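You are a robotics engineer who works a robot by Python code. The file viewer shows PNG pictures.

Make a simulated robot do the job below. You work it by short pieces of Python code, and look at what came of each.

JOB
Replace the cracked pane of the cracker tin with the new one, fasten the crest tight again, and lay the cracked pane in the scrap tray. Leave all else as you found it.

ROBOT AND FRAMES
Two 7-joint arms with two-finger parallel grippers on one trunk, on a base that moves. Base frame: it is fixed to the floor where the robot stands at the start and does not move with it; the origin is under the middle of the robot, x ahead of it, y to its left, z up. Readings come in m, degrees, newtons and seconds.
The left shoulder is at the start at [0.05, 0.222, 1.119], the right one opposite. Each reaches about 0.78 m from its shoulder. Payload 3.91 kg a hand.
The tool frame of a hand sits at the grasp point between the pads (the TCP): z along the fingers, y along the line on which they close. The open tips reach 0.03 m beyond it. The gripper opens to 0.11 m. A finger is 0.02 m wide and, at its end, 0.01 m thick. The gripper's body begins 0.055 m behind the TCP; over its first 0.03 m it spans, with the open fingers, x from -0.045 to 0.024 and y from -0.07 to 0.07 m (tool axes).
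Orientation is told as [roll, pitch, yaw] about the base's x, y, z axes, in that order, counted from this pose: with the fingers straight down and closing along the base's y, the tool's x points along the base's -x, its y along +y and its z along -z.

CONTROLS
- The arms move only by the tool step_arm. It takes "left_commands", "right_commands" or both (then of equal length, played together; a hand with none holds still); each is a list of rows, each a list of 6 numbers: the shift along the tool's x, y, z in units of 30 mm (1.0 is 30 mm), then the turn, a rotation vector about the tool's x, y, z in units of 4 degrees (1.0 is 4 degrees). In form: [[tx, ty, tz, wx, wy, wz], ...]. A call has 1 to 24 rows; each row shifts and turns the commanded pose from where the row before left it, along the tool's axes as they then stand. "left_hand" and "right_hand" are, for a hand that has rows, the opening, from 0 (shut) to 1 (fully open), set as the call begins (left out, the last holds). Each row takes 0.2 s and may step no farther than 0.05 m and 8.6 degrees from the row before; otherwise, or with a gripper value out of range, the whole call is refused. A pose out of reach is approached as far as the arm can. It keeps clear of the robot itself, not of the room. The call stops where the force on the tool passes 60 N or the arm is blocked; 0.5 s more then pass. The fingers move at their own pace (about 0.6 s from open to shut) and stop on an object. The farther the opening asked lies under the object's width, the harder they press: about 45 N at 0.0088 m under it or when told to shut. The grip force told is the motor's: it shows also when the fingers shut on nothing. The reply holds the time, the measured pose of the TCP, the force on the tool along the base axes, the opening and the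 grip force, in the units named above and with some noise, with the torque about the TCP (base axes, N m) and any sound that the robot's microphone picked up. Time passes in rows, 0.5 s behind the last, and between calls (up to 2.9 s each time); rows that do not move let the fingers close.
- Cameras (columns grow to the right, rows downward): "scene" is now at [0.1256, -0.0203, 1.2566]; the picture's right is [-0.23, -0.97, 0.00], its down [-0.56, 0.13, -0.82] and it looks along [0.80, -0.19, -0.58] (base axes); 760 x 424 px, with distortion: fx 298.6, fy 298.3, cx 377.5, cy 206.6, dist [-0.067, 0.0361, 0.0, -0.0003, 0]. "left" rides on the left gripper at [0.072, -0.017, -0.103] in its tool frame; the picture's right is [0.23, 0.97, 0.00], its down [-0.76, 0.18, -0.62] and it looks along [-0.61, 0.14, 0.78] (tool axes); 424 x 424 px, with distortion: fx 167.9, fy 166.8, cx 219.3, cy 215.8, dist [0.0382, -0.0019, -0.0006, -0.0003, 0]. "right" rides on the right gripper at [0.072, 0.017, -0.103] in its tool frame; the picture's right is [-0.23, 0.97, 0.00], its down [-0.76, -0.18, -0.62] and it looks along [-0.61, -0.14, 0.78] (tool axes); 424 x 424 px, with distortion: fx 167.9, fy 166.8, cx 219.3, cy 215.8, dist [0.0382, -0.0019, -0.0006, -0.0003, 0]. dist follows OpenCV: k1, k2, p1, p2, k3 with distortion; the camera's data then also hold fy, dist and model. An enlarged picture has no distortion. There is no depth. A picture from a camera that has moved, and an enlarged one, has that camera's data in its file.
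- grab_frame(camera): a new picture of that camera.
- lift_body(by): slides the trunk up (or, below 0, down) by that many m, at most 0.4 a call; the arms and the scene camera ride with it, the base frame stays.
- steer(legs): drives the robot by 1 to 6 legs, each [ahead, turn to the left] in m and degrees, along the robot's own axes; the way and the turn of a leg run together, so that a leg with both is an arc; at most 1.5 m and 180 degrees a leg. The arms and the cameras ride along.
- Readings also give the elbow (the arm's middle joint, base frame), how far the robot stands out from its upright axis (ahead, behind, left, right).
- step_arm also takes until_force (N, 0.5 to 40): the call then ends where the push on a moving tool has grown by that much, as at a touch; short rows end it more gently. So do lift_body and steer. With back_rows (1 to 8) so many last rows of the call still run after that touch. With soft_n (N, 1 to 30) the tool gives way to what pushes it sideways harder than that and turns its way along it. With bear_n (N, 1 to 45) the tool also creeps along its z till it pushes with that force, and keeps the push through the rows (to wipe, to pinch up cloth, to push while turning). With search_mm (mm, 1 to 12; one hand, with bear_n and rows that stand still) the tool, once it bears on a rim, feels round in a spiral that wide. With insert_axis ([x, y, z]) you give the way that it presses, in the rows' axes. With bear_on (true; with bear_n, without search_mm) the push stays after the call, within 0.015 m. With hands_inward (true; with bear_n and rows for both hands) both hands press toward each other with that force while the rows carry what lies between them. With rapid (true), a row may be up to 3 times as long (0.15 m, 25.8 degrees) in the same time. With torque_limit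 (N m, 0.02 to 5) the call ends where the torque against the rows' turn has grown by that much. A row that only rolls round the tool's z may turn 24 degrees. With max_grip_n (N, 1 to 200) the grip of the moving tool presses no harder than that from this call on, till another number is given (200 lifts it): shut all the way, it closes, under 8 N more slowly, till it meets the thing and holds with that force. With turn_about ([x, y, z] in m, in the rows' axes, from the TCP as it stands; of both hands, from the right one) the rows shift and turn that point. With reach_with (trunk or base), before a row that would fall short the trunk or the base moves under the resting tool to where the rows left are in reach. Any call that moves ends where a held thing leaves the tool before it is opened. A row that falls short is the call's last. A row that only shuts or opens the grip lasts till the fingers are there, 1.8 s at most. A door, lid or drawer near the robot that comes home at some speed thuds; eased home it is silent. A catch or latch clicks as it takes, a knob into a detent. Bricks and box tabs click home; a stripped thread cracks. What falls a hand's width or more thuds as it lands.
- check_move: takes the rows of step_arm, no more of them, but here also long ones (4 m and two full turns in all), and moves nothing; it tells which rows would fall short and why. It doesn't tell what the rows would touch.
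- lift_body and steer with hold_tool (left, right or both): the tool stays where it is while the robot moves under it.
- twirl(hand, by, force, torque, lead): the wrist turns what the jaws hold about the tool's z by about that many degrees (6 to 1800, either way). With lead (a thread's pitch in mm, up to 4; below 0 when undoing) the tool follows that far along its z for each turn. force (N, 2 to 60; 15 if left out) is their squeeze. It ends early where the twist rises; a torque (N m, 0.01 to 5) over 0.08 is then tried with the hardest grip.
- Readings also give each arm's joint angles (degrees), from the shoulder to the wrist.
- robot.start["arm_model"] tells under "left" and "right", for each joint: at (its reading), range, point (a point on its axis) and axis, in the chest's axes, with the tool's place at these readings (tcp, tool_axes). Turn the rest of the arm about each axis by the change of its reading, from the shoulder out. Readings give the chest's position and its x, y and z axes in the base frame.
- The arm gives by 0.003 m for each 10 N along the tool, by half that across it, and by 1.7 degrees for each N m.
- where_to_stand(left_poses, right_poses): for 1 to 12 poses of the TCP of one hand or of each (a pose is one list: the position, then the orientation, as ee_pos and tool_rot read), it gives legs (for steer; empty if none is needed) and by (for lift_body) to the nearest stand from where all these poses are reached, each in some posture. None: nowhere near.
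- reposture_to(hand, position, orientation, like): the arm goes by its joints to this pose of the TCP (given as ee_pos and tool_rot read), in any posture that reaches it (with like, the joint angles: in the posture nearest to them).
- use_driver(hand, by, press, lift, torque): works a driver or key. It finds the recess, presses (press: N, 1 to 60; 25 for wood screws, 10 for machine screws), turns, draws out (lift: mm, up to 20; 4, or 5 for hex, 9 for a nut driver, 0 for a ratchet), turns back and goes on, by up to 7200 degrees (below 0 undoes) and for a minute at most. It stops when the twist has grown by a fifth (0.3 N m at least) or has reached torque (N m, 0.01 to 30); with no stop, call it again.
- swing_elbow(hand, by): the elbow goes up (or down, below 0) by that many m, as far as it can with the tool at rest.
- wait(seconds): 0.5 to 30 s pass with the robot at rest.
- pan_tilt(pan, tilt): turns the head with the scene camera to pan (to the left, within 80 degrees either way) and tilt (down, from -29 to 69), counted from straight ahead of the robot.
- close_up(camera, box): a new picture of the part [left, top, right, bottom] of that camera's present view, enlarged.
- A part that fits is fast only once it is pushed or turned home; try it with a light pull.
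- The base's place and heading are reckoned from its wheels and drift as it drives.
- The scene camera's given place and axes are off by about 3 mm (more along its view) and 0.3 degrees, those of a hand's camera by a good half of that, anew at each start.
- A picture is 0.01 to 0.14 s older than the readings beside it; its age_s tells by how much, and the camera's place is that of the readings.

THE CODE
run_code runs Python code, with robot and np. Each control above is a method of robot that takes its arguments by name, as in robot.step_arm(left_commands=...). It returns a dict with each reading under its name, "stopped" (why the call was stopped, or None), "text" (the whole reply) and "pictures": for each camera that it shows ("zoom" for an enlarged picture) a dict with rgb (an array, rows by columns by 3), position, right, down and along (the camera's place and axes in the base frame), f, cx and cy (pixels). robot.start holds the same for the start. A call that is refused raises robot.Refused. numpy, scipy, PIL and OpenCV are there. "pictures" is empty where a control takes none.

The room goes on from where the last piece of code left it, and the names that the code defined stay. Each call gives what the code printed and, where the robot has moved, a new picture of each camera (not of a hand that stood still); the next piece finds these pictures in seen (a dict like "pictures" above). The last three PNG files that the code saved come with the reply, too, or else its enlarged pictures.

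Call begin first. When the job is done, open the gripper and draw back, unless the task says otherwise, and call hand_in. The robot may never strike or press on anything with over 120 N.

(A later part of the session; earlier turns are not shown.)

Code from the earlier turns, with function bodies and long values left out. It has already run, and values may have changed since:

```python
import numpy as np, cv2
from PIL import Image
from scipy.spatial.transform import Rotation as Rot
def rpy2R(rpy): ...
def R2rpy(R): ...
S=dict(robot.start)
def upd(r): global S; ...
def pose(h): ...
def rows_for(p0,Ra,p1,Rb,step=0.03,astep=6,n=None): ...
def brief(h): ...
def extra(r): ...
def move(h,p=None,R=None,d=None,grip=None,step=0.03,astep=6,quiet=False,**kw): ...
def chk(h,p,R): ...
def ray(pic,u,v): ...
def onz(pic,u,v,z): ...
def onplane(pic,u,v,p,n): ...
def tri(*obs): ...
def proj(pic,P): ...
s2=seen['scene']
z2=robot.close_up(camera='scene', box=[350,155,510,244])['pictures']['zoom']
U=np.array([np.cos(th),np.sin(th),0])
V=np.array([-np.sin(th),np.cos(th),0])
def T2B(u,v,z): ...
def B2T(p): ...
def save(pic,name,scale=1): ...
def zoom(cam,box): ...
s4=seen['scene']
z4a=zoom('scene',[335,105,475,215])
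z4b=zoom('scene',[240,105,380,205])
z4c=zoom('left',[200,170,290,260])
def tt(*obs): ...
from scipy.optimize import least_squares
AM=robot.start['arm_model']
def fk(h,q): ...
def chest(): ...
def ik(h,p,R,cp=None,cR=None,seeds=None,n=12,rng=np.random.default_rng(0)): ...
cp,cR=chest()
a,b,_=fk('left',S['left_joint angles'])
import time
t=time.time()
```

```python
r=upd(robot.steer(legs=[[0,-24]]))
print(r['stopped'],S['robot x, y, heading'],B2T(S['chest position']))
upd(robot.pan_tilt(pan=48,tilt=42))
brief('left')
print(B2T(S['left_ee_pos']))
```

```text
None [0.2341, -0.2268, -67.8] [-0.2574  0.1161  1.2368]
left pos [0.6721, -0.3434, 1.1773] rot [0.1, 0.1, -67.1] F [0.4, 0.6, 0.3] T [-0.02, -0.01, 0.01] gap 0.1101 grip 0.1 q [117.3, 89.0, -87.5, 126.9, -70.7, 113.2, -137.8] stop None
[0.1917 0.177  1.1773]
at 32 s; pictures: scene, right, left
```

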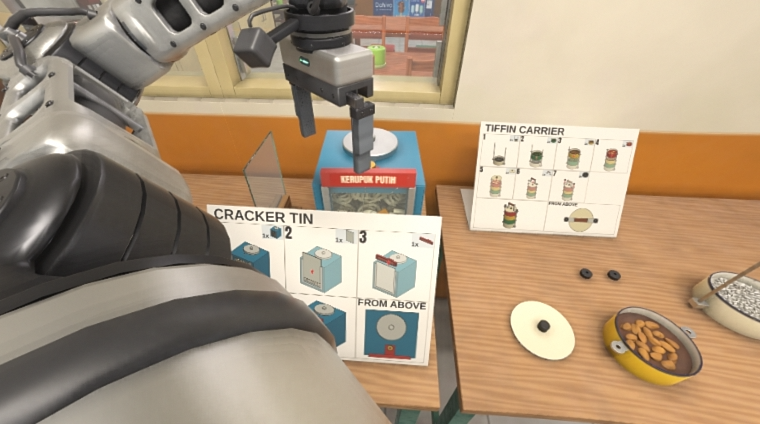

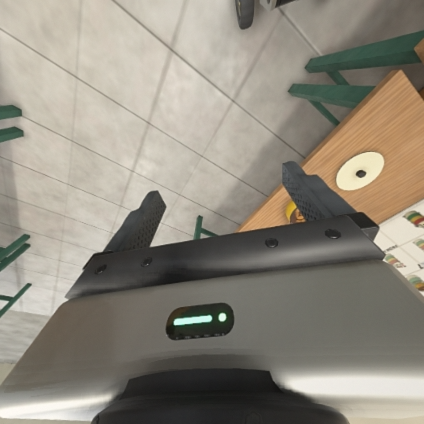

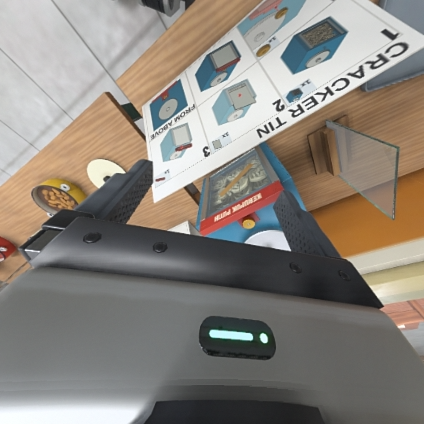

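```python
Y0=-23.15
def mt(h,u,v,z,yaw=None,R=None,**kw):
    if R is None and yaw is not None: R=[0,0,Y0+yaw]
    r=move(h,T2B(u,v,z),R,quiet=True,**kw)
    st(h)
    return r
def st(h):
    p,R=pose(h)
    Rt=Rot.from_euler('z',-Y0,degrees=True).as_matrix()@R
    F=np.array(S[h+'_wrist_force']);Tq=np.array(S[h+'_wrist_torque'])
    print(h,'uvz',B2T(p),'rpyT',np.round(R2rpy(Rt),1),'F',np.round([F@U,F@V,F[2]],1),'T',np.round([Tq@U,Tq@V,Tq[2]],2),'gap',S[h+'_finger_gap'],'grip',S[h+'_gripper_force'],'q',S[h+'_joint angles'],'elb',np.round(B2T(S[h+'_elbow']),2),'stop',S['stopped'])
def RT(rpy): return Rot.from_euler('z',Y0,degrees=True).as_matrix()@rpy2R(rpy)
chk('left',T2B(0.36,0.147,1.13),RT([0,0,90]))
mt('left',0.36,0.147,1.13,90)
```

```text
every row is in reach
{"left joints allow a turn about the tool's z of": [140.0, -200.0], 'stops so far': 1}
left uvz [0.3608 0.1468 1.1308] rpyT [ 0.   0.1 89.9] F [-0.1 -1.1 -0.6] T [ 0.02 -0.   -0.01] gap 0.1101 grip 0.1 q [104.8, 75.0, -92.7, 89.0, -86.3, 101.5, -31.3] elb [0.2  0.38 1.26] stop None
at 37 s; pictures: scene, left
```

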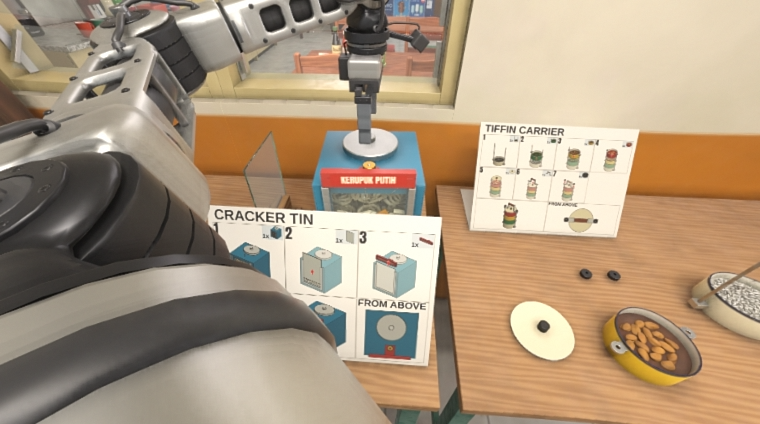

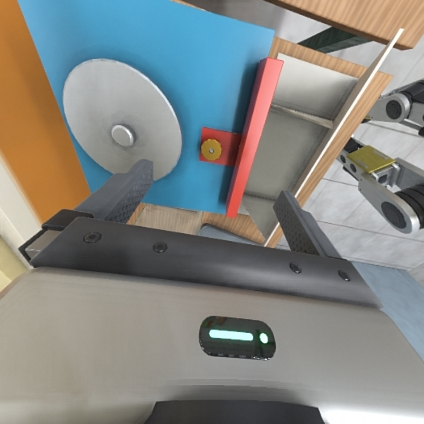

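```python
def zat(cam,uvz,half=40,pic=None):
    if pic is None: pic=robot.grab_frame(camera=cam)['pictures'][cam]
    c=proj(pic,T2B(*uvz))[0]
    H,W=np.array(pic['rgb']).shape[:2]
    hx=half*W/H
    x0=np.clip(c[0]-hx,0,W-2*hx);y0=np.clip(c[1]-half,0,H-2*half)
    return zoom(cam,[x0,y0,x0+2*hx,y0+2*half])
A1=zat('left',(0.37,0.147,1.0),36)
A1w=zat('left',(0.37,0.147,1.0),100)
save(A1,'a1.png',2);save(A1w,'a2.png',2)
Sz=zat('scene',(0.36,0.147,1.0),36)
save(Sz,'a3.png',1.5)
```

```text
at 37 s; pictures: a1.png, a2.png, a3.png
```

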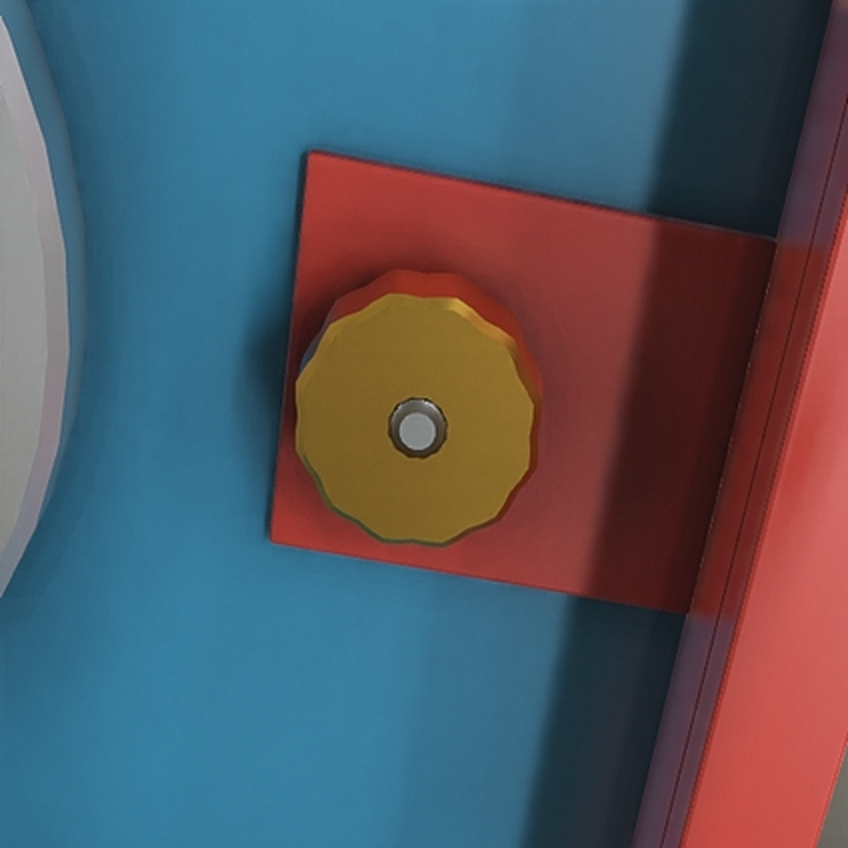

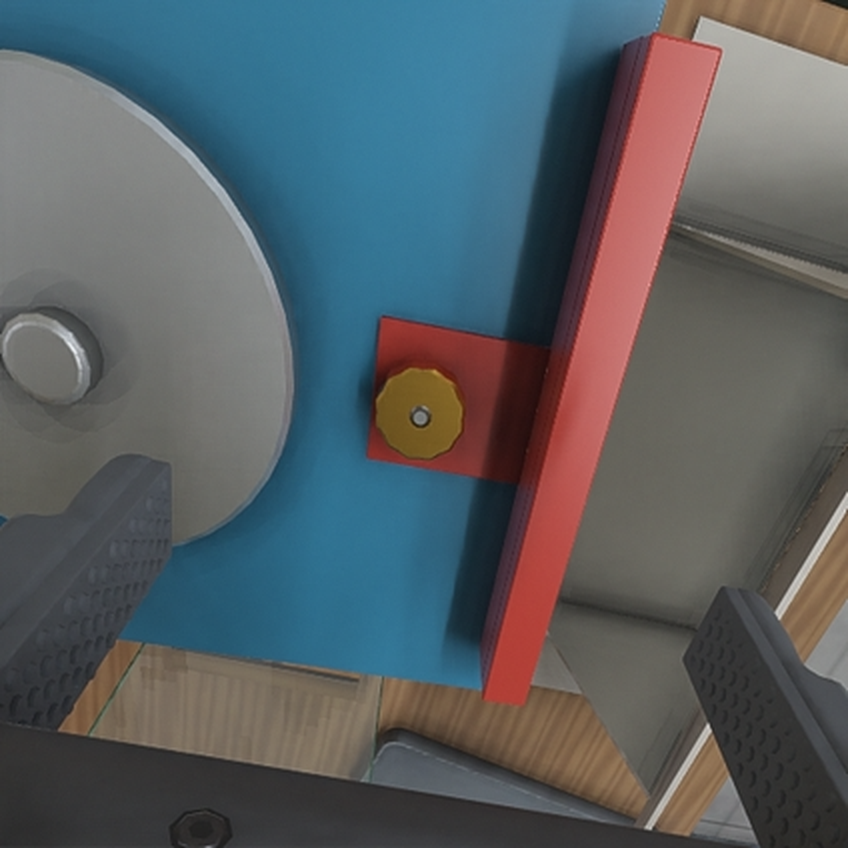

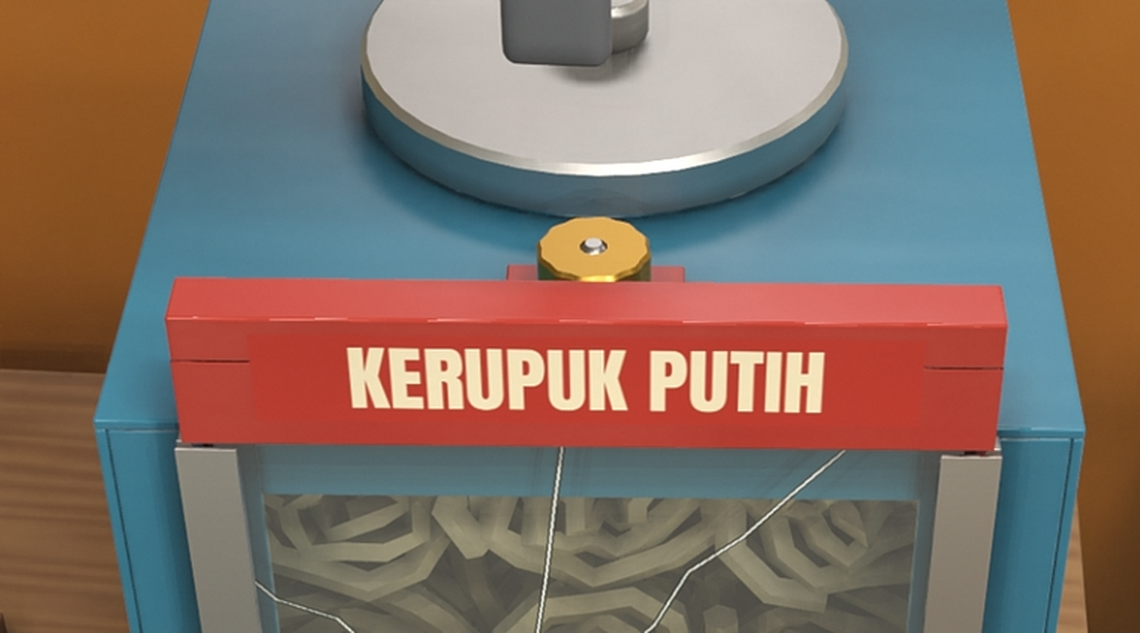

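```python
def P(pic,x,y,s=2): return (pic,(x+0.5)/s-0.5,(y+0.5)/s-0.5)
mt('left',0.38,0.147,1.10,180)
A2=zat('left',(0.375,0.147,1.0),40); save(A2,'a1.png',2)
mt('left',0.36,0.19,1.10,265)
A3=zat('left',(0.37,0.147,1.0),40); save(A3,'a2.png',2)
A3w=zat('left',(0.37,0.147,1.0),110); save(A3w,'a3.png',2)
```

```text
{"left joints allow a turn about the tool's z of": [220.0, -110.0], 'stops so far': 1}
left uvz [0.3809 0.1468 1.1011] rpyT [  0.1  -0.1 179.9] F [0.3 0.  0.2] T [-0.05 -0.    0.01] gap 0.1101 grip 0.1 q [103.5, 73.9, -96.9, 84.6, -86.7, 96.3, 55.0] elb [0.2  0.37 1.26] stop None
{"left joints allow a turn about the tool's z of": [310.0, -30.0], 'stops so far': 1}
left uvz [0.3588 0.1907 1.0981] rpyT [  0.3  -0.2 -94.6] F [ 0.6  0.1 -0.7] T [0.01 0.06 0.03] gap 0.1101 grip 0.0 q [100.9, 83.3, -92.3, 93.5, -88.4, 98.2, 140.0] elb [0.18 0.41 1.25] stop None
at 44 s; pictures: scene, left, a1.png, a2.png, a3.png
```

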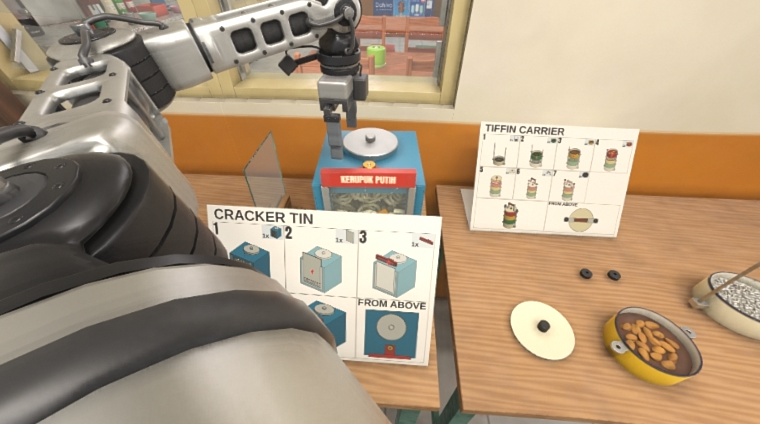

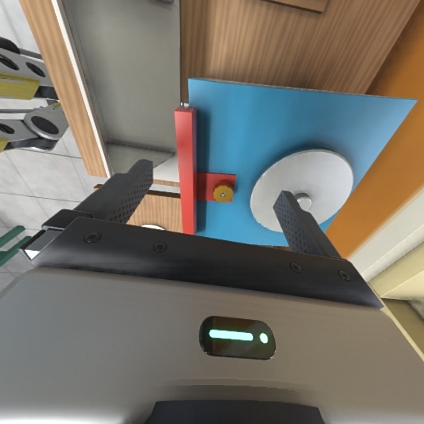

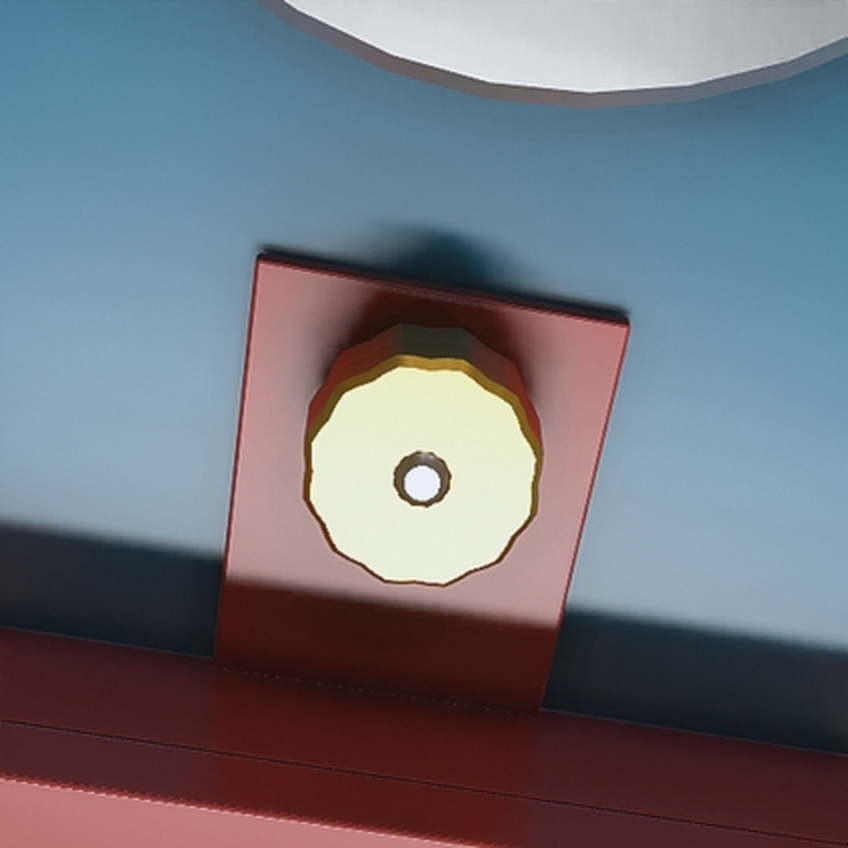

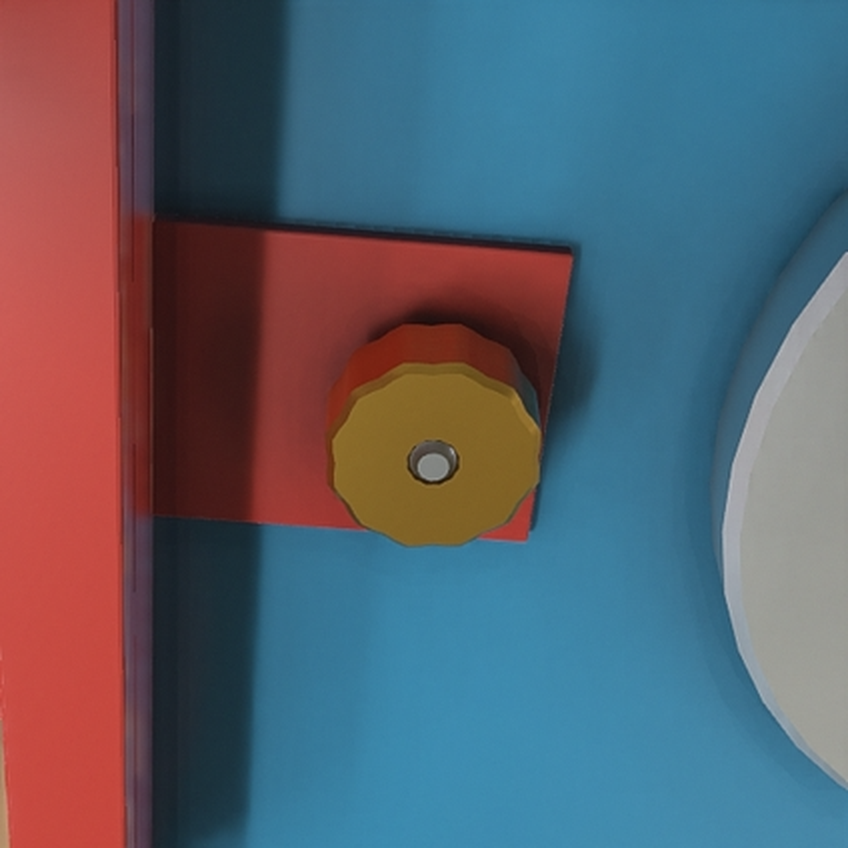

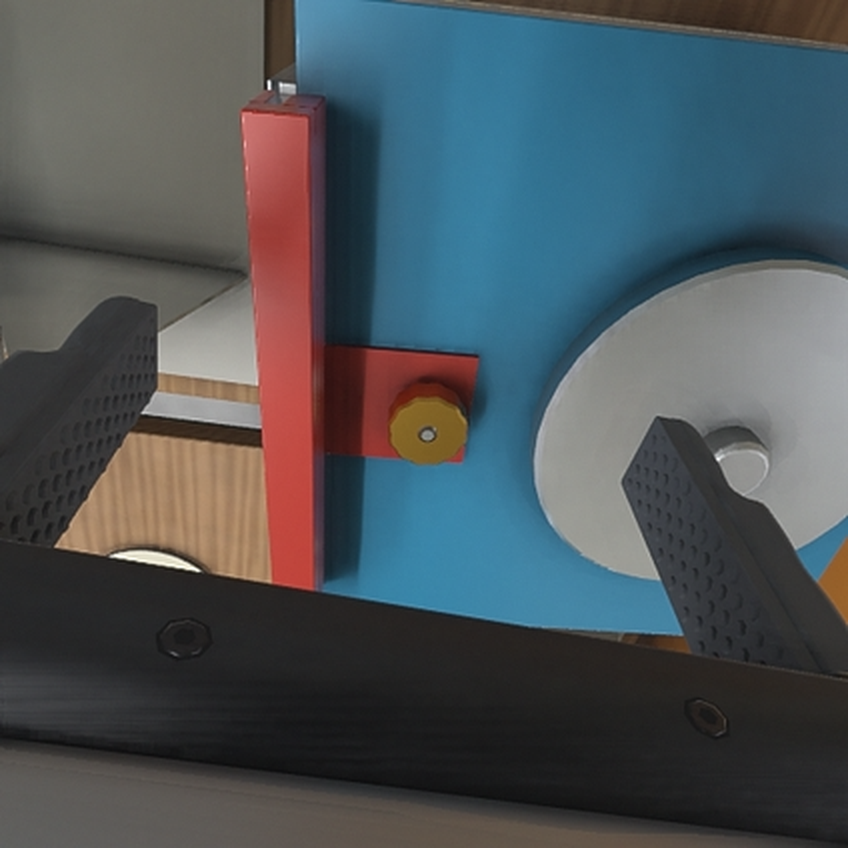

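```python
print('stud',tt(P(A1,417,431),P(A2,422,483),P(A3,433,467)))
print('stud+scene',tt(P(A1,417,431),P(A2,422,483),P(A3,433,467),P(Sz,593,243,1.5)))
print('tab BR',tt(P(A1,310,153),P(A2,260,259),P(A3,527,540)))
print('tab BL',tt(P(A1,272,540),P(A2,628,325),P(A3,572,254)))
print('tab FR',tt(P(A1,777,239),P(A2,214,665),P(A3,153,515)))
print('tab FL',tt(P(A1,689,613),P(A2,541,713),P(A3,153,220)))
print('crest top LF',tt(P(A1w,526,704),P(A3w,242,112),P(Sz,166,318,1.5)), tt(P(A1w,526,704),P(A3w,242,112)))
print('crest top LB',tt(P(A1w,485,700),P(A3w,310,115)))
print('crest top RF',tt(P(A1w,721,49),P(Sz,1007,325,1.5)))
print('crest top RB',tt(P(A1w,654,35),P(Sz,1001,287,1.5)))
def oz(pp,z): return B2T(onz(*pp,z))
```

```text
stud (array([0.3712, 0.1464, 1.0064]), [0.001, 0.0011, 0.0007])
stud+scene (array([0.3722, 0.146 , 1.0108]), [0.0015, 0.0019, 0.0028, 0.0033])
tab BR (array([0.388 , 0.1427, 1.0011]), [0.0208, 0.0275, 0.0086])
tab BL (array([0.3878, 0.154 , 0.9963]), [0.0111, 0.0263, 0.0174])
tab FR (array([0.3372, 0.1399, 1.0016]), [0.0213, 0.0277, 0.0083])
tab FL (array([0.3356, 0.1507, 0.9959]), [0.0117, 0.0269, 0.0174])
crest top LF (array([0.3134, 0.2346, 1.0276]), [0.0019, 0.0033, 0.0025]) (array([0.3113, 0.2368, 1.0216]), [0.0004, 0.0004])
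crest top LB (array([0.3272, 0.2385, 1.0215]), [0.0004, 0.0004])
crest top RF (array([0.325 , 0.0481, 1.0281]), [0.0, 0.0])
crest top RB (array([0.3399, 0.0491, 1.0278]), [0.0001, 0.0001])
at 44 s; pictures: none, as the robot has not moved
```

```python
tracks={'stud':[P(A1,417,431),P(A2,422,483),P(A3,433,467)],
'BR':[P(A1,310,153),P(A2,628,325),P(A3,527,540)],
'BL':[P(A1,272,540),P(A2,260,259),P(A3,572,254)],
'FR':[P(A1,777,239),P(A2,541,713),P(A3,153,515)],
'FL':[P(A1,689,613),P(A2,214,665),P(A3,153,220)],
'cLF':[P(A1w,526,704),P(A3w,242,112)],'cLB':[P(A1w,485,700),P(A3w,310,115)]}
for k,v in tracks.items(): print(k,tt(*v))
print({k:v for k,v in A1.items() if k!='rgb'})
print({k:v for k,v in A1w.items() if k!='rgb'})
print({k:v for k,v in A3.items() if k!='rgb'})
print({k:v for k,v in A3w.items() if k!='rgb'})
print({k:v for k,v in seen['left'].items() if k!='rgb'})
for i in range(4):
    r=upd(robot.wait(seconds=0.5)); print(S['left_ee_pos'],S['left_tool_rot'],S['chest position'],S['left_wrist_force'], robot.grab_frame(camera='left')['pictures']['left']['position'])
```

```text
stud (array([0.3712, 0.1464, 1.0064]), [0.001, 0.0011, 0.0007])
BR (array([0.3887, 0.125 , 0.9879]), [0.0009, 0.0011, 0.0005])
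BL (array([0.386 , 0.1695, 0.9879]), [0.0008, 0.001, 0.0007])
FR (array([0.3348, 0.1214, 0.988 ]), [0.0007, 0.0009, 0.0004])
FL (array([0.3321, 0.1666, 0.9886]), [0.0008, 0.0011, 0.0007])
cLF (array([0.3113, 0.2368, 1.0216]), [0.0004, 0.0004])
cLB (array([0.3272, 0.2385, 1.0215]), [0.0004, 0.0004])
{'position': array([ 0.803 , -0.5122,  1.2365]), 'right': array([-0.9847,  0.1744,  0.0019]), 'down': array([0.1377, 0.7704, 0.6225]), 'along': array([ 0.1072,  0.6133, -0.7826]), 'f': 992.5, 'cx': 254.8, 'cy': 598.6, 'age_s': 0.09}
{'position': array([ 0.803 , -0.5122,  1.2365]), 'right': array([-0.9847,  0.1744,  0.0019]), 'down': array([0.1377, 0.7704, 0.6225]), 'along': array([ 0.1072,  0.6133, -0.7826]), 'f': 361.1, 'cx': 226.9, 'cy': 348.3, 'age_s': 0.09}
{'position': array([ 0.8491, -0.324 ,  1.2026]), 'right': array([ 0.968 , -0.251 ,  0.0056]), 'down': array([-0.1993, -0.7549,  0.6248]), 'along': array([-0.1526, -0.6059, -0.7808]), 'f': 889.0, 'cx': 197.7, 'cy': 343.0, 'age_s': 0.112}
{'position': array([ 0.8491, -0.324 ,  1.2026]), 'right': array([ 0.968 , -0.251 ,  0.0056]), 'down': array([-0.1993, -0.7549,  0.6248]), 'along': array([-0.1526, -0.6059, -0.7808]), 'f': 327.4, 'cx': 206.8, 'cy': 258.1, 'age_s': 0.112}
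{'position': array([ 0.8491, -0.324 ,  1.2026]), 'right': array([ 0.968 , -0.251 ,  0.0056]), 'down': array([-0.1993, -0.7549,  0.6248]), 'along': array([-0.1526, -0.6059, -0.7808]), 'f': 167.9, 'cx': 219.3, 'cy': 215.8, 'fy': 166.8, 'dist': array([ 0.0382, -0.0019, -0.0006, -0.0003,  0.    ]), 'model': 'radial', 'age_s': 0.112}
[0.8312, -0.3965, 1.098] [0.2, -0.1, -117.8] [0.2338, -0.2244, 1.2368] [-0.7, -1.1, -0.2] [ 0.85   -0.3232  1.2037]
[0.8312, -0.3966, 1.0981] [0.2, -0.1, -117.8] [0.2338, -0.2244, 1.2368] [-0.3, -0.4, 0.7] [ 0.8501 -0.3233  1.2037]
[0.8312, -0.3966, 1.0981] [0.2, -0.1, -117.8] [0.2338, -0.2244, 1.2368] [-0.3, 0.5, 0.1] [ 0.85   -0.3234  1.2038]
[0.8312, -0.3966, 1.0981] [0.2, -0.1, -117.8] [0.2338, -0.2244, 1.2368] [0.7, 0.0, -1.0] [ 0.85   -0.3233  1.2037]
at 46 s; pictures: scene
```

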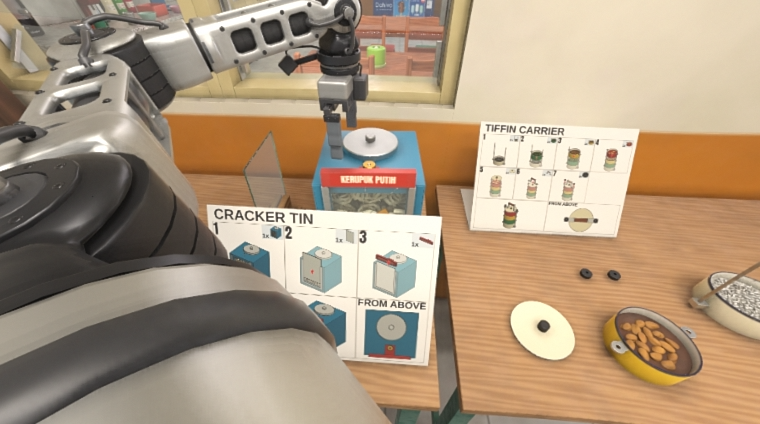

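```python
def extra(r):
    ks=[k for k in r.keys() if k not in robot.start.keys() and 'joints allow' not in k and k!='stops so far']
    if ks: print({k:r[k] for k in ks})
def wait(t=0.5): return upd(robot.wait(seconds=t))
def go(h,u,v,z,rpy=None,R=None,tol=0.0003,it=2,quiet=False,**kw):
    if R is None: R=RT(rpy) if rpy is not None else pose(h)[1]
    p=T2B(u,v,z)
    r=move(h,p,R,quiet=True,**kw)
    if not r['stopped']:
        for i in range(it):
            wait()
            p0,Ra=pose(h)
            e=np.linalg.norm(p-p0); ea=np.degrees(Rot.from_matrix(Ra.T@R).magnitude())
            if (e<tol and ea<0.15) or e>0.006: break
            r=move(h,p,R,quiet=True)
            if i==it-1: wait()
    if not quiet: st(h)
    return r
CV=[]
for (u,v,z,rpy) in [(0.371,0.146,1.075,[0,0,265]),(0.371,0.146,1.075,[0,0,205]),(0.371,0.146,1.075,[0,0,145]),(0.371,0.146,1.075,[0,0,85]),(0.371,0.146,1.075,[0,0,25]),(0.36,0.12,1.10,[25,0,90])]:
    go('left',u,v,z,rpy,it=1)
    zz=zat('left',(0.365,0.146,1.0),45)
    zz['tcp']=pose('left')
    CV.append(zz)
def mont(pics,name,s=1.5,cols=3):
    ims=[np.array(Image.fromarray(np.array(p['rgb']).astype(np.uint8)).resize((int(p['rgb'].shape[1]*s),int(p['rgb'].shape[0]*s)),Image.LANCZOS)) for p in pics]
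    while len(ims)%cols: ims.append(ims[0]*0)
    Image.fromarray(np.vstack([np.hstack(ims[i:i+cols]) for i in range(0,len(ims),cols)])).save(name)
mont(CV,'a1.png',1)
```

```text
left uvz [0.3711 0.1443 1.0736] rpyT [ -0.2  -0.3 -95.1] F [-0.8  0.1 -0.2] T [-0.01  0.01 -0.03] gap 0.1101 grip 0.1 q [96.9, 75.3, -93.4, 87.8, -88.1, 93.3, 141.7] elb [0.2  0.38 1.25] stop None
left uvz [0.3698 0.1478 1.0754] rpyT [   0.2    0.4 -155.4] F [-0.3  0.7  0.5] T [0.   0.04 0.01] gap 0.1101 grip 0.0 q [94.6, 75.9, -90.3, 89.0, -89.3, 93.9, 82.1] elb [0.19 0.38 1.24] stop None
left uvz [0.3715 0.1469 1.0746] rpyT [ -0.2  -0.1 145. ] F [ 0.7 -0.3 -0.2] T [0.   0.   0.03] gap 0.1101 grip 0.1 q [94.2, 75.4, -89.8, 88.0, -89.2, 94.5, 22.2] elb [0.2  0.38 1.24] stop None
left uvz [0.3709 0.1463 1.0738] rpyT [-0.2  0.2 85.3] F [-0.7 -1.3  0.2] T [-0.04 -0.02 -0.03] gap 0.1101 grip 0.1 q [94.0, 75.6, -89.9, 88.5, -89.2, 93.7, -37.5] elb [0.2  0.38 1.24] stop None
left uvz [0.37   0.147  1.0755] rpyT [ 0.2 -0.2 25. ] F [-1.2 -0.6  0.2] T [ 0.   -0.01  0.02] gap 0.1101 grip 0.1 q [93.5, 75.4, -89.1, 88.2, -89.4, 94.5, -97.8] elb [0.2  0.38 1.24] stop None
left uvz [0.3599 0.1201 1.101 ] rpyT [24.8  0.1 89.8] F [-0.4  0.1  0.4] T [0.03 0.   0.  ] gap 0.1101 grip 0.1 q [94.5, 61.7, -90.2, 62.5, -71.2, 111.2, -40.8] elb [0.22 0.31 1.25] stop None
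at 68 s; pictures: scene, left, a1.png
```

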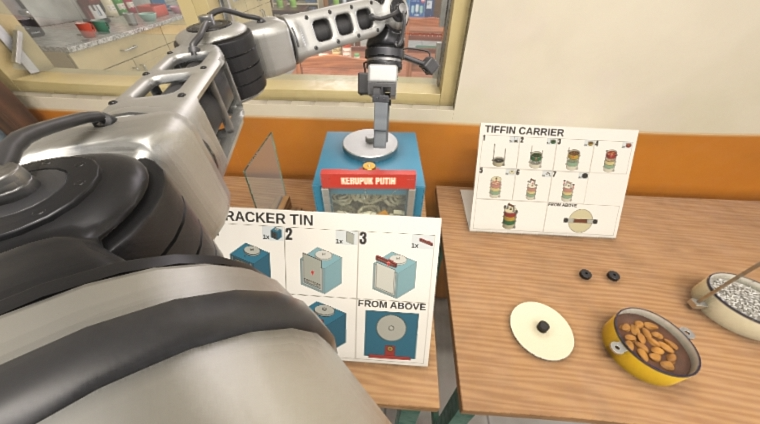

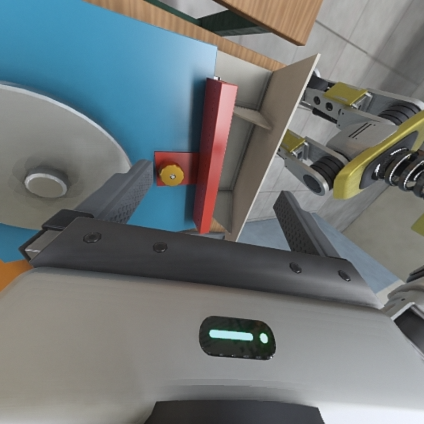

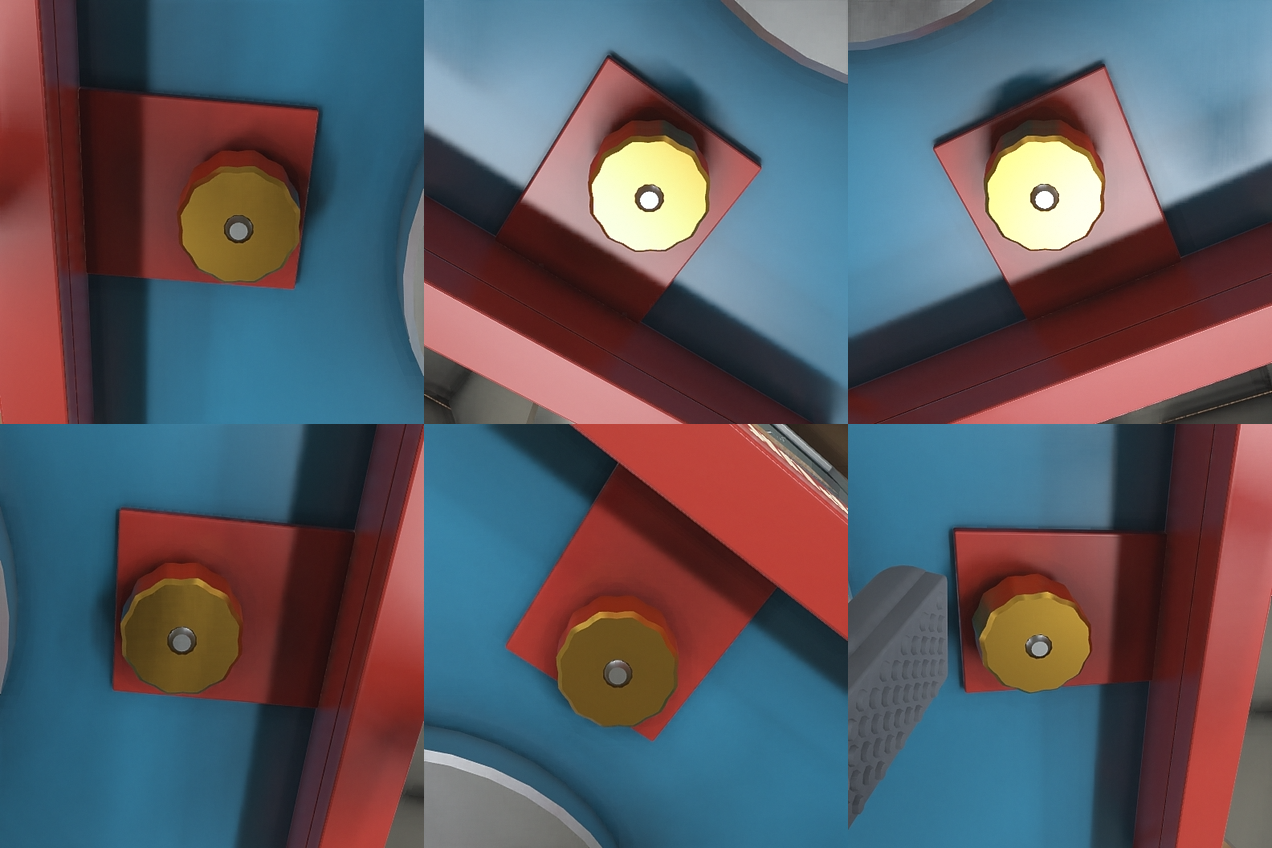

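```python
def M(i,x,y): return (CV[i],x-424*(i%3),y-424*(i//3))
tr={'stud':[M(0,238.5,231),M(1,649.5,200),M(2,1044,200),M(3,181.5,642.5),M(4,617,676),M(5,1039.5,649)],
'BL':[M(0,318,110),M(1,609,56),M(2,934,148),M(3,113,689),M(4,654,741),M(5,965,692)],
'BR':[M(0,294,288),M(1,761,165),M(2,1104,65),M(3,121,510),M(4,507,647),M(5,955,532)],
'FL':[M(0,80,89),M(1,497,237),M(2,1027,319),M(3,314,708),M(4,776,589),M(5,1150,681)],
'FR':[M(0,88,273),M(1,641,319),M(2,1181,257),M(3,355,531),M(5,1166,535)]}
for k,v in tr.items(): print(k,tt(*v))
def corr(pic,x):
    C=np.array([pic['right'],pic['down'],pic['along']]).T
    C2=C@Rot.from_rotvec(np.radians(x[3:6])).as_matrix()
    q=dict(pic); q['position']=np.array(pic['position'])+C@(np.array(x[:3])/1000)
    q['right'],q['down'],q['along']=C2.T
    return q
def ba(tr):
    keys=list(tr); p0=np.concatenate([tri(*tr[k])[0] for k in keys])
    def f(x):
        res=[x[:3]/1.5,x[3:6]/0.17]
        for i,k in enumerate(keys):
            Pw=x[6+3*i:9+3*i]
            for pic,u,v in tr[k]:
                o,d=ray(corr(pic,x[:6]),u,v)
                e=(Pw-o)-d*((Pw-o)@d); res.append(e/0.0003)
        return np.concatenate(res)
    r=least_squares(f,np.r_[np.zeros(6),p0],x_scale=np.r_[np.ones(6),np.ones(len(p0))*0.001])
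    print('cam',r.x[:6],'rms mm',np.sqrt(np.mean(r.fun[6:]**2))*0.3)
    for i,k in enumerate(keys): print(k,B2T(r.x[6+3*i:9+3*i]))
    return r.x[:6]
XL=ba(tr)
```

```text
stud (array([0.3722, 0.1464, 1.0073]), [0.0015, 0.0014, 0.0015, 0.0007, 0.0012, 0.0004])
BL (array([0.3871, 0.1697, 0.9887]), [0.0015, 0.0012, 0.0012, 0.0007, 0.0008, 0.0004])
BR (array([0.3896, 0.1251, 0.9885]), [0.0015, 0.0014, 0.0012, 0.0004, 0.0009, 0.0003])
FL (array([0.3352, 0.1665, 0.9914]), [0.0025, 0.0019, 0.0012, 0.0012, 0.0038, 0.0015])
FR (array([0.3357, 0.1219, 0.9881]), [0.0017, 0.0009, 0.0011, 0.0006, 0.0004])
cam [ 1.1587  1.1358 -0.9124 -0.3617  0.0763 -0.3115] rms mm 0.5539417211664891
stud [0.3721 0.1462 1.0124]
BL [0.3867 0.1692 0.9945]
BR [0.3893 0.1254 0.9942]
FL [0.3358 0.1657 0.9972]
FR [0.3367 0.1217 0.9942]
at 68 s; pictures: none, as the robot has not moved
```

```python
tr['FL'].pop(4)
XL=ba(tr)
for k in ['stud','BL']:
    obs=[(corr(p,XL),u,v) for p,u,v in tr[k]]
    pw,e=tri(*obs); print(k,B2T(pw),e)
    for o in obs: print('   ',B2T(onz(*o,pw[2])))
F1=zoom('left',[100,130,180,210]);F2=zoom('left',[250,170,330,250])
p,R=pose('left')
def overlay(pic,pts,col=(255,0,255),s=2,r=3,im=None):
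    if im is None: im=np.array(Image.fromarray(np.array(pic['rgb']).astype(np.uint8)).resize((int(pic['rgb'].shape[1]*s),int(pic['rgb'].shape[0]*s)),Image.LANCZOS))
    for q in proj(pic,pts):
        cv2.circle(im,(int(round((q[0]+.5)*s-.5)),int(round((q[1]+.5)*s-.5))),r,col,1)
    return im
pts=[p+R@np.array([x,y,z]) for x in(-.01,.01) for y in(-.055,.055) for z in (0.03,0.02,0.0)]
ims=[overlay(corr(F,XL),pts,(0,255,0),im=overlay(F,pts)) for F in (F1,F2)]
Image.fromarray(np.hstack(ims)).save('a1.png')
```

```text
cam [ 0.9943  1.0767 -1.9959 -0.1516  0.0246 -0.0658] rms mm 0.3729617434578372
stud [0.3721 0.1462 1.0099]
BL [0.387  0.1695 0.9914]
BR [0.3895 0.1249 0.9912]
FL [0.3336 0.1666 0.9917]
FR [0.3359 0.1215 0.9911]
stud [0.3721 0.1462 1.0099] [0.0007, 0.0006, 0.0006, 0.0007, 0.0004, 0.0003]
    [0.3722 0.1455 1.0099]
    [0.3722 0.1468 1.0099]
    [0.3722 0.1469 1.0099]
    [0.3716 0.1456 1.0099]
    [0.3725 0.1464 1.0099]
    [0.3723 0.1459 1.0099]
BL [0.387  0.1695 0.9914] [0.0008, 0.0006, 0.0003, 0.0009, 0.0008, 0.0003]
    [0.3871 0.1687 0.9914]
    [0.3873 0.17   0.9914]
    [0.387  0.1699 0.9914]
    [0.3864 0.1688 0.9914]
    [0.3872 0.1703 0.9914]
    [0.3872 0.1692 0.9914]
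at 68 s; pictures: a1.png
```

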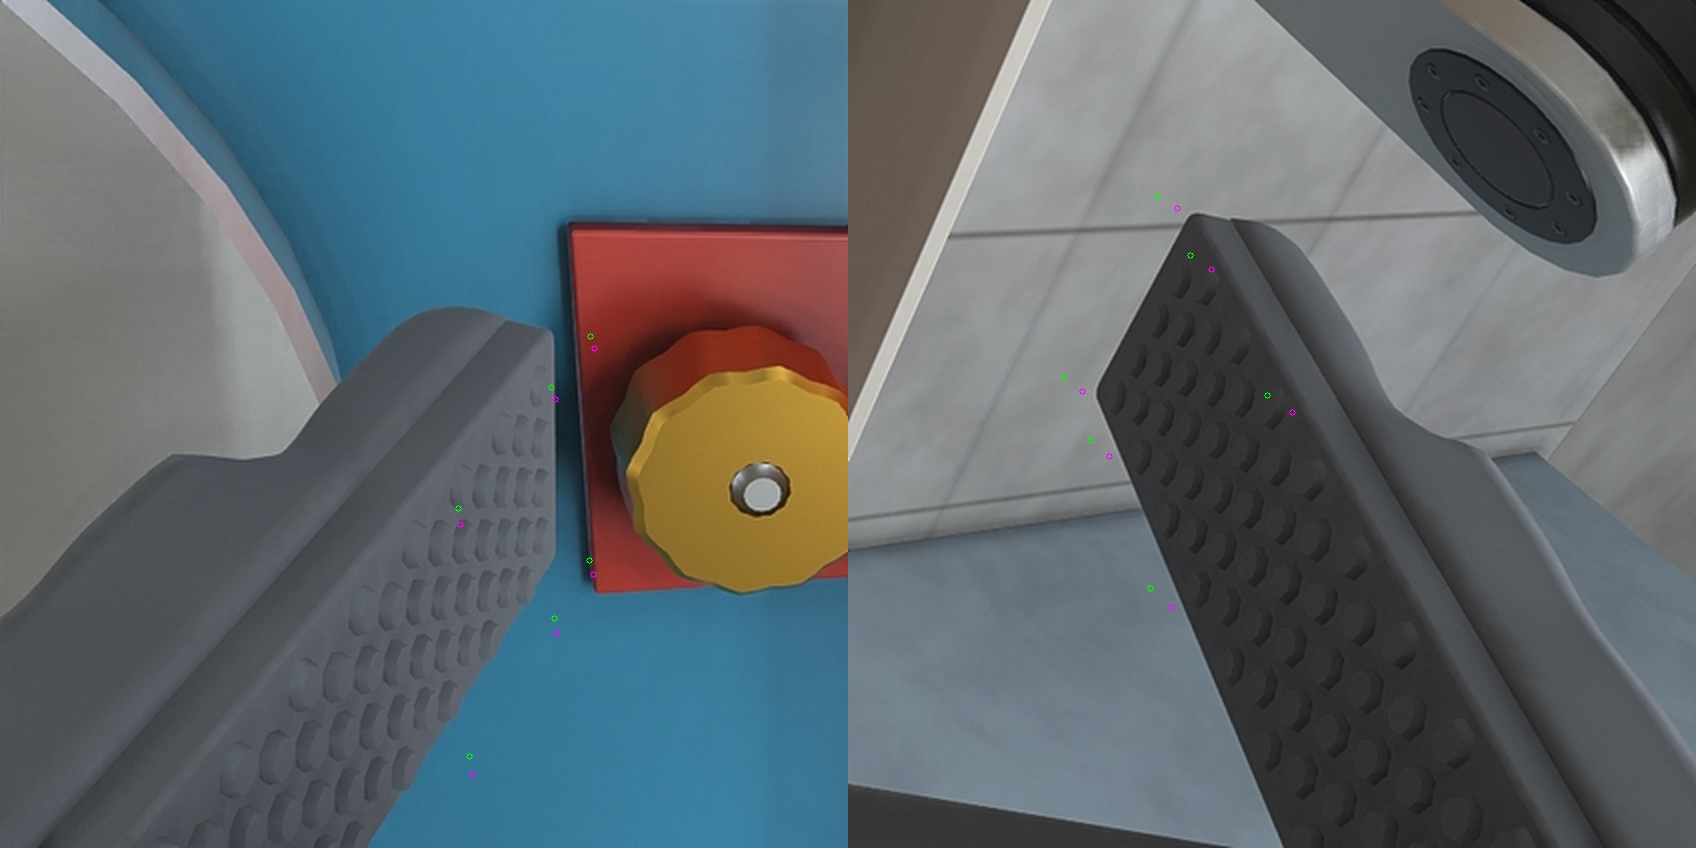

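```python
STUD=np.array([0.3721,0.1462]); TY=3.1
def grip(h,o,n=3,**kw):
    r=upd(robot.step_arm(**{h+'_commands':[[0]*6]*n,h+'_hand':float(o)},**kw)); extra(r); return r
go('left',*STUD,1.075,[0,0,180+TY],grip=0.038/0.11)
Sz2=zat('scene',(0.372,0.146,1.05),40); save(Sz2,'a1.png',1.5)
Lz=zat('left',(0.372,0.146,1.01),60); save(Lz,'a2.png',2)
```

```text
left uvz [0.3719 0.1463 1.0768] rpyT [  -0.2   -0.2 -176.6] F [-1.4 -0.1  0.8] T [-0.03  0.02  0.  ] gap 0.0379 grip 0.1 q [96.7, 75.1, -93.2, 87.7, -88.5, 93.6, 60.2] elb [0.2  0.38 1.25] stop None
at 74 s; pictures: scene, left, a1.png, a2.png
```

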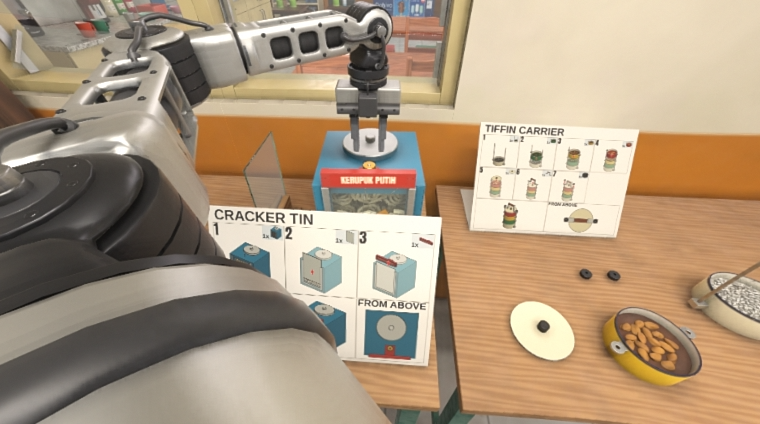

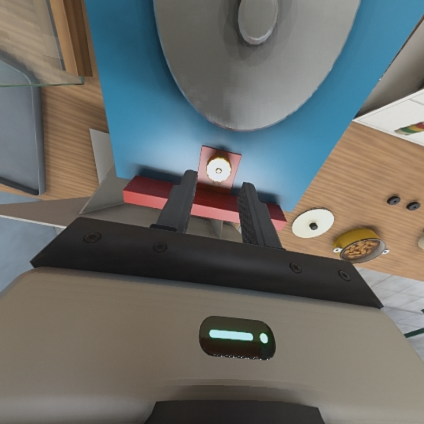

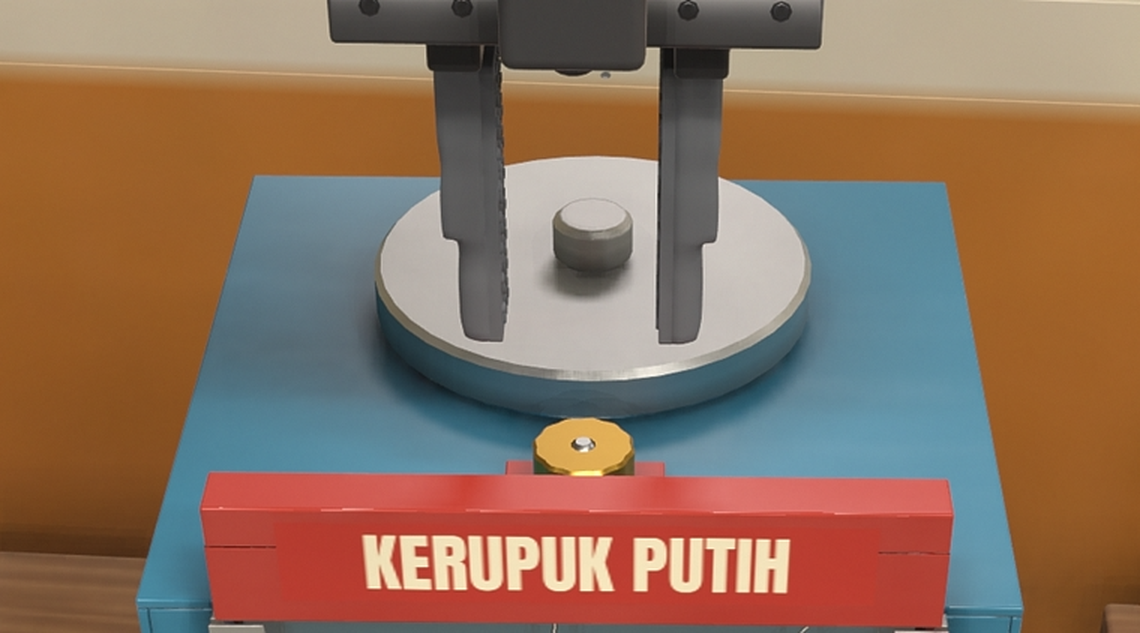

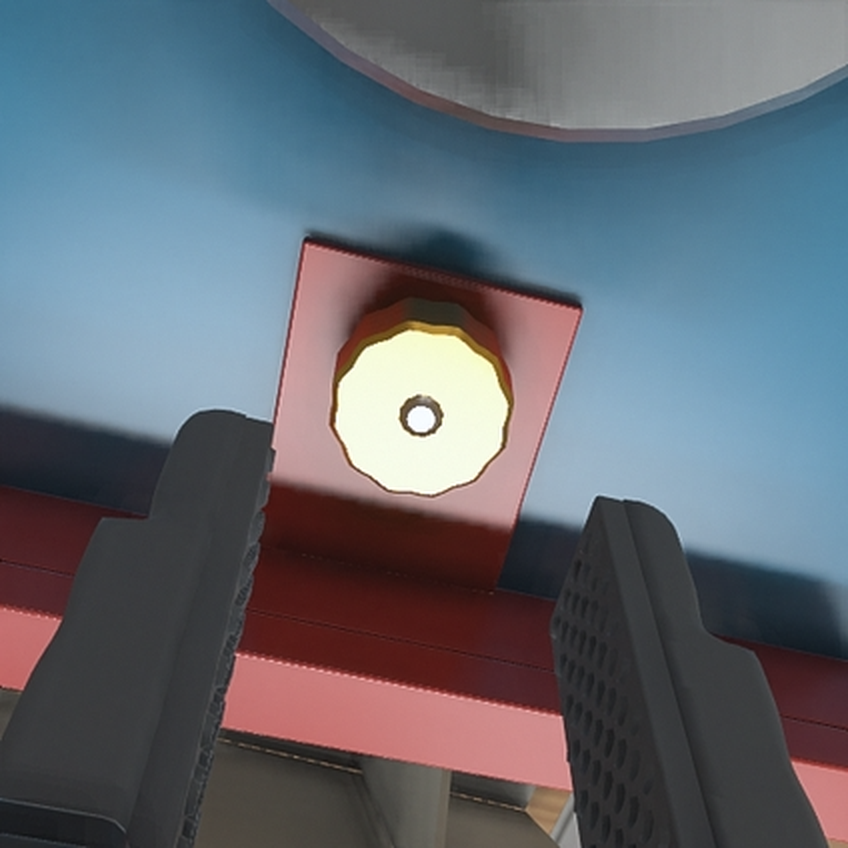

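```python
go('left',*STUD,1.035,[0,0,180+TY])
r=move('left',d=[0,0,-0.025],step=0.002,until_force=4,quiet=True); st('left')
wait(1); st('left')
Lz=zat('left',(0.372,0.146,1.0),50); save(Lz,'a2.png',2)
```

```text
left uvz [0.3714 0.1455 1.0353] rpyT [  -0.1   -0.3 -176.8] F [0.5 1.1 0.3] T [-0.03 -0.01  0.01] gap 0.0379 grip 0.1 q [93.1, 75.2, -96.2, 87.8, -88.9, 87.1, 60.0] elb [0.2  0.37 1.24] stop None
{'stopped in row 9 (left hand)': "the force on the tool changed by as much as was asked; the commanded pose now lies on the row's line, as far along as the tool got"}
left uvz [0.3716 0.1466 1.0232] rpyT [  -0.1   -0.3 -176.8] F [-0.6  0.5  1.6] T [-0.01 -0.04  0.02] gap 0.0379 grip 0.0 q [91.6, 75.3, -96.5, 87.9, -89.3, 85.2, 60.1] elb [0.2  0.37 1.24] stop stopped in row 9 (left hand): the force on the tool changed by as much as was asked; the commanded pose now lies on the row's line, as far along as the tool got
left uvz [0.3715 0.1465 1.0232] rpyT [  -0.1   -0.3 -176.8] F [-0.2 -0.1  1. ] T [ 0.02 -0.   -0.01] gap 0.0379 grip 0.0 q [91.6, 75.2, -96.5, 87.9, -89.3, 85.2, 60.1] elb [0.2  0.38 1.24] stop None
at 81 s; pictures: scene, left, a2.png
```

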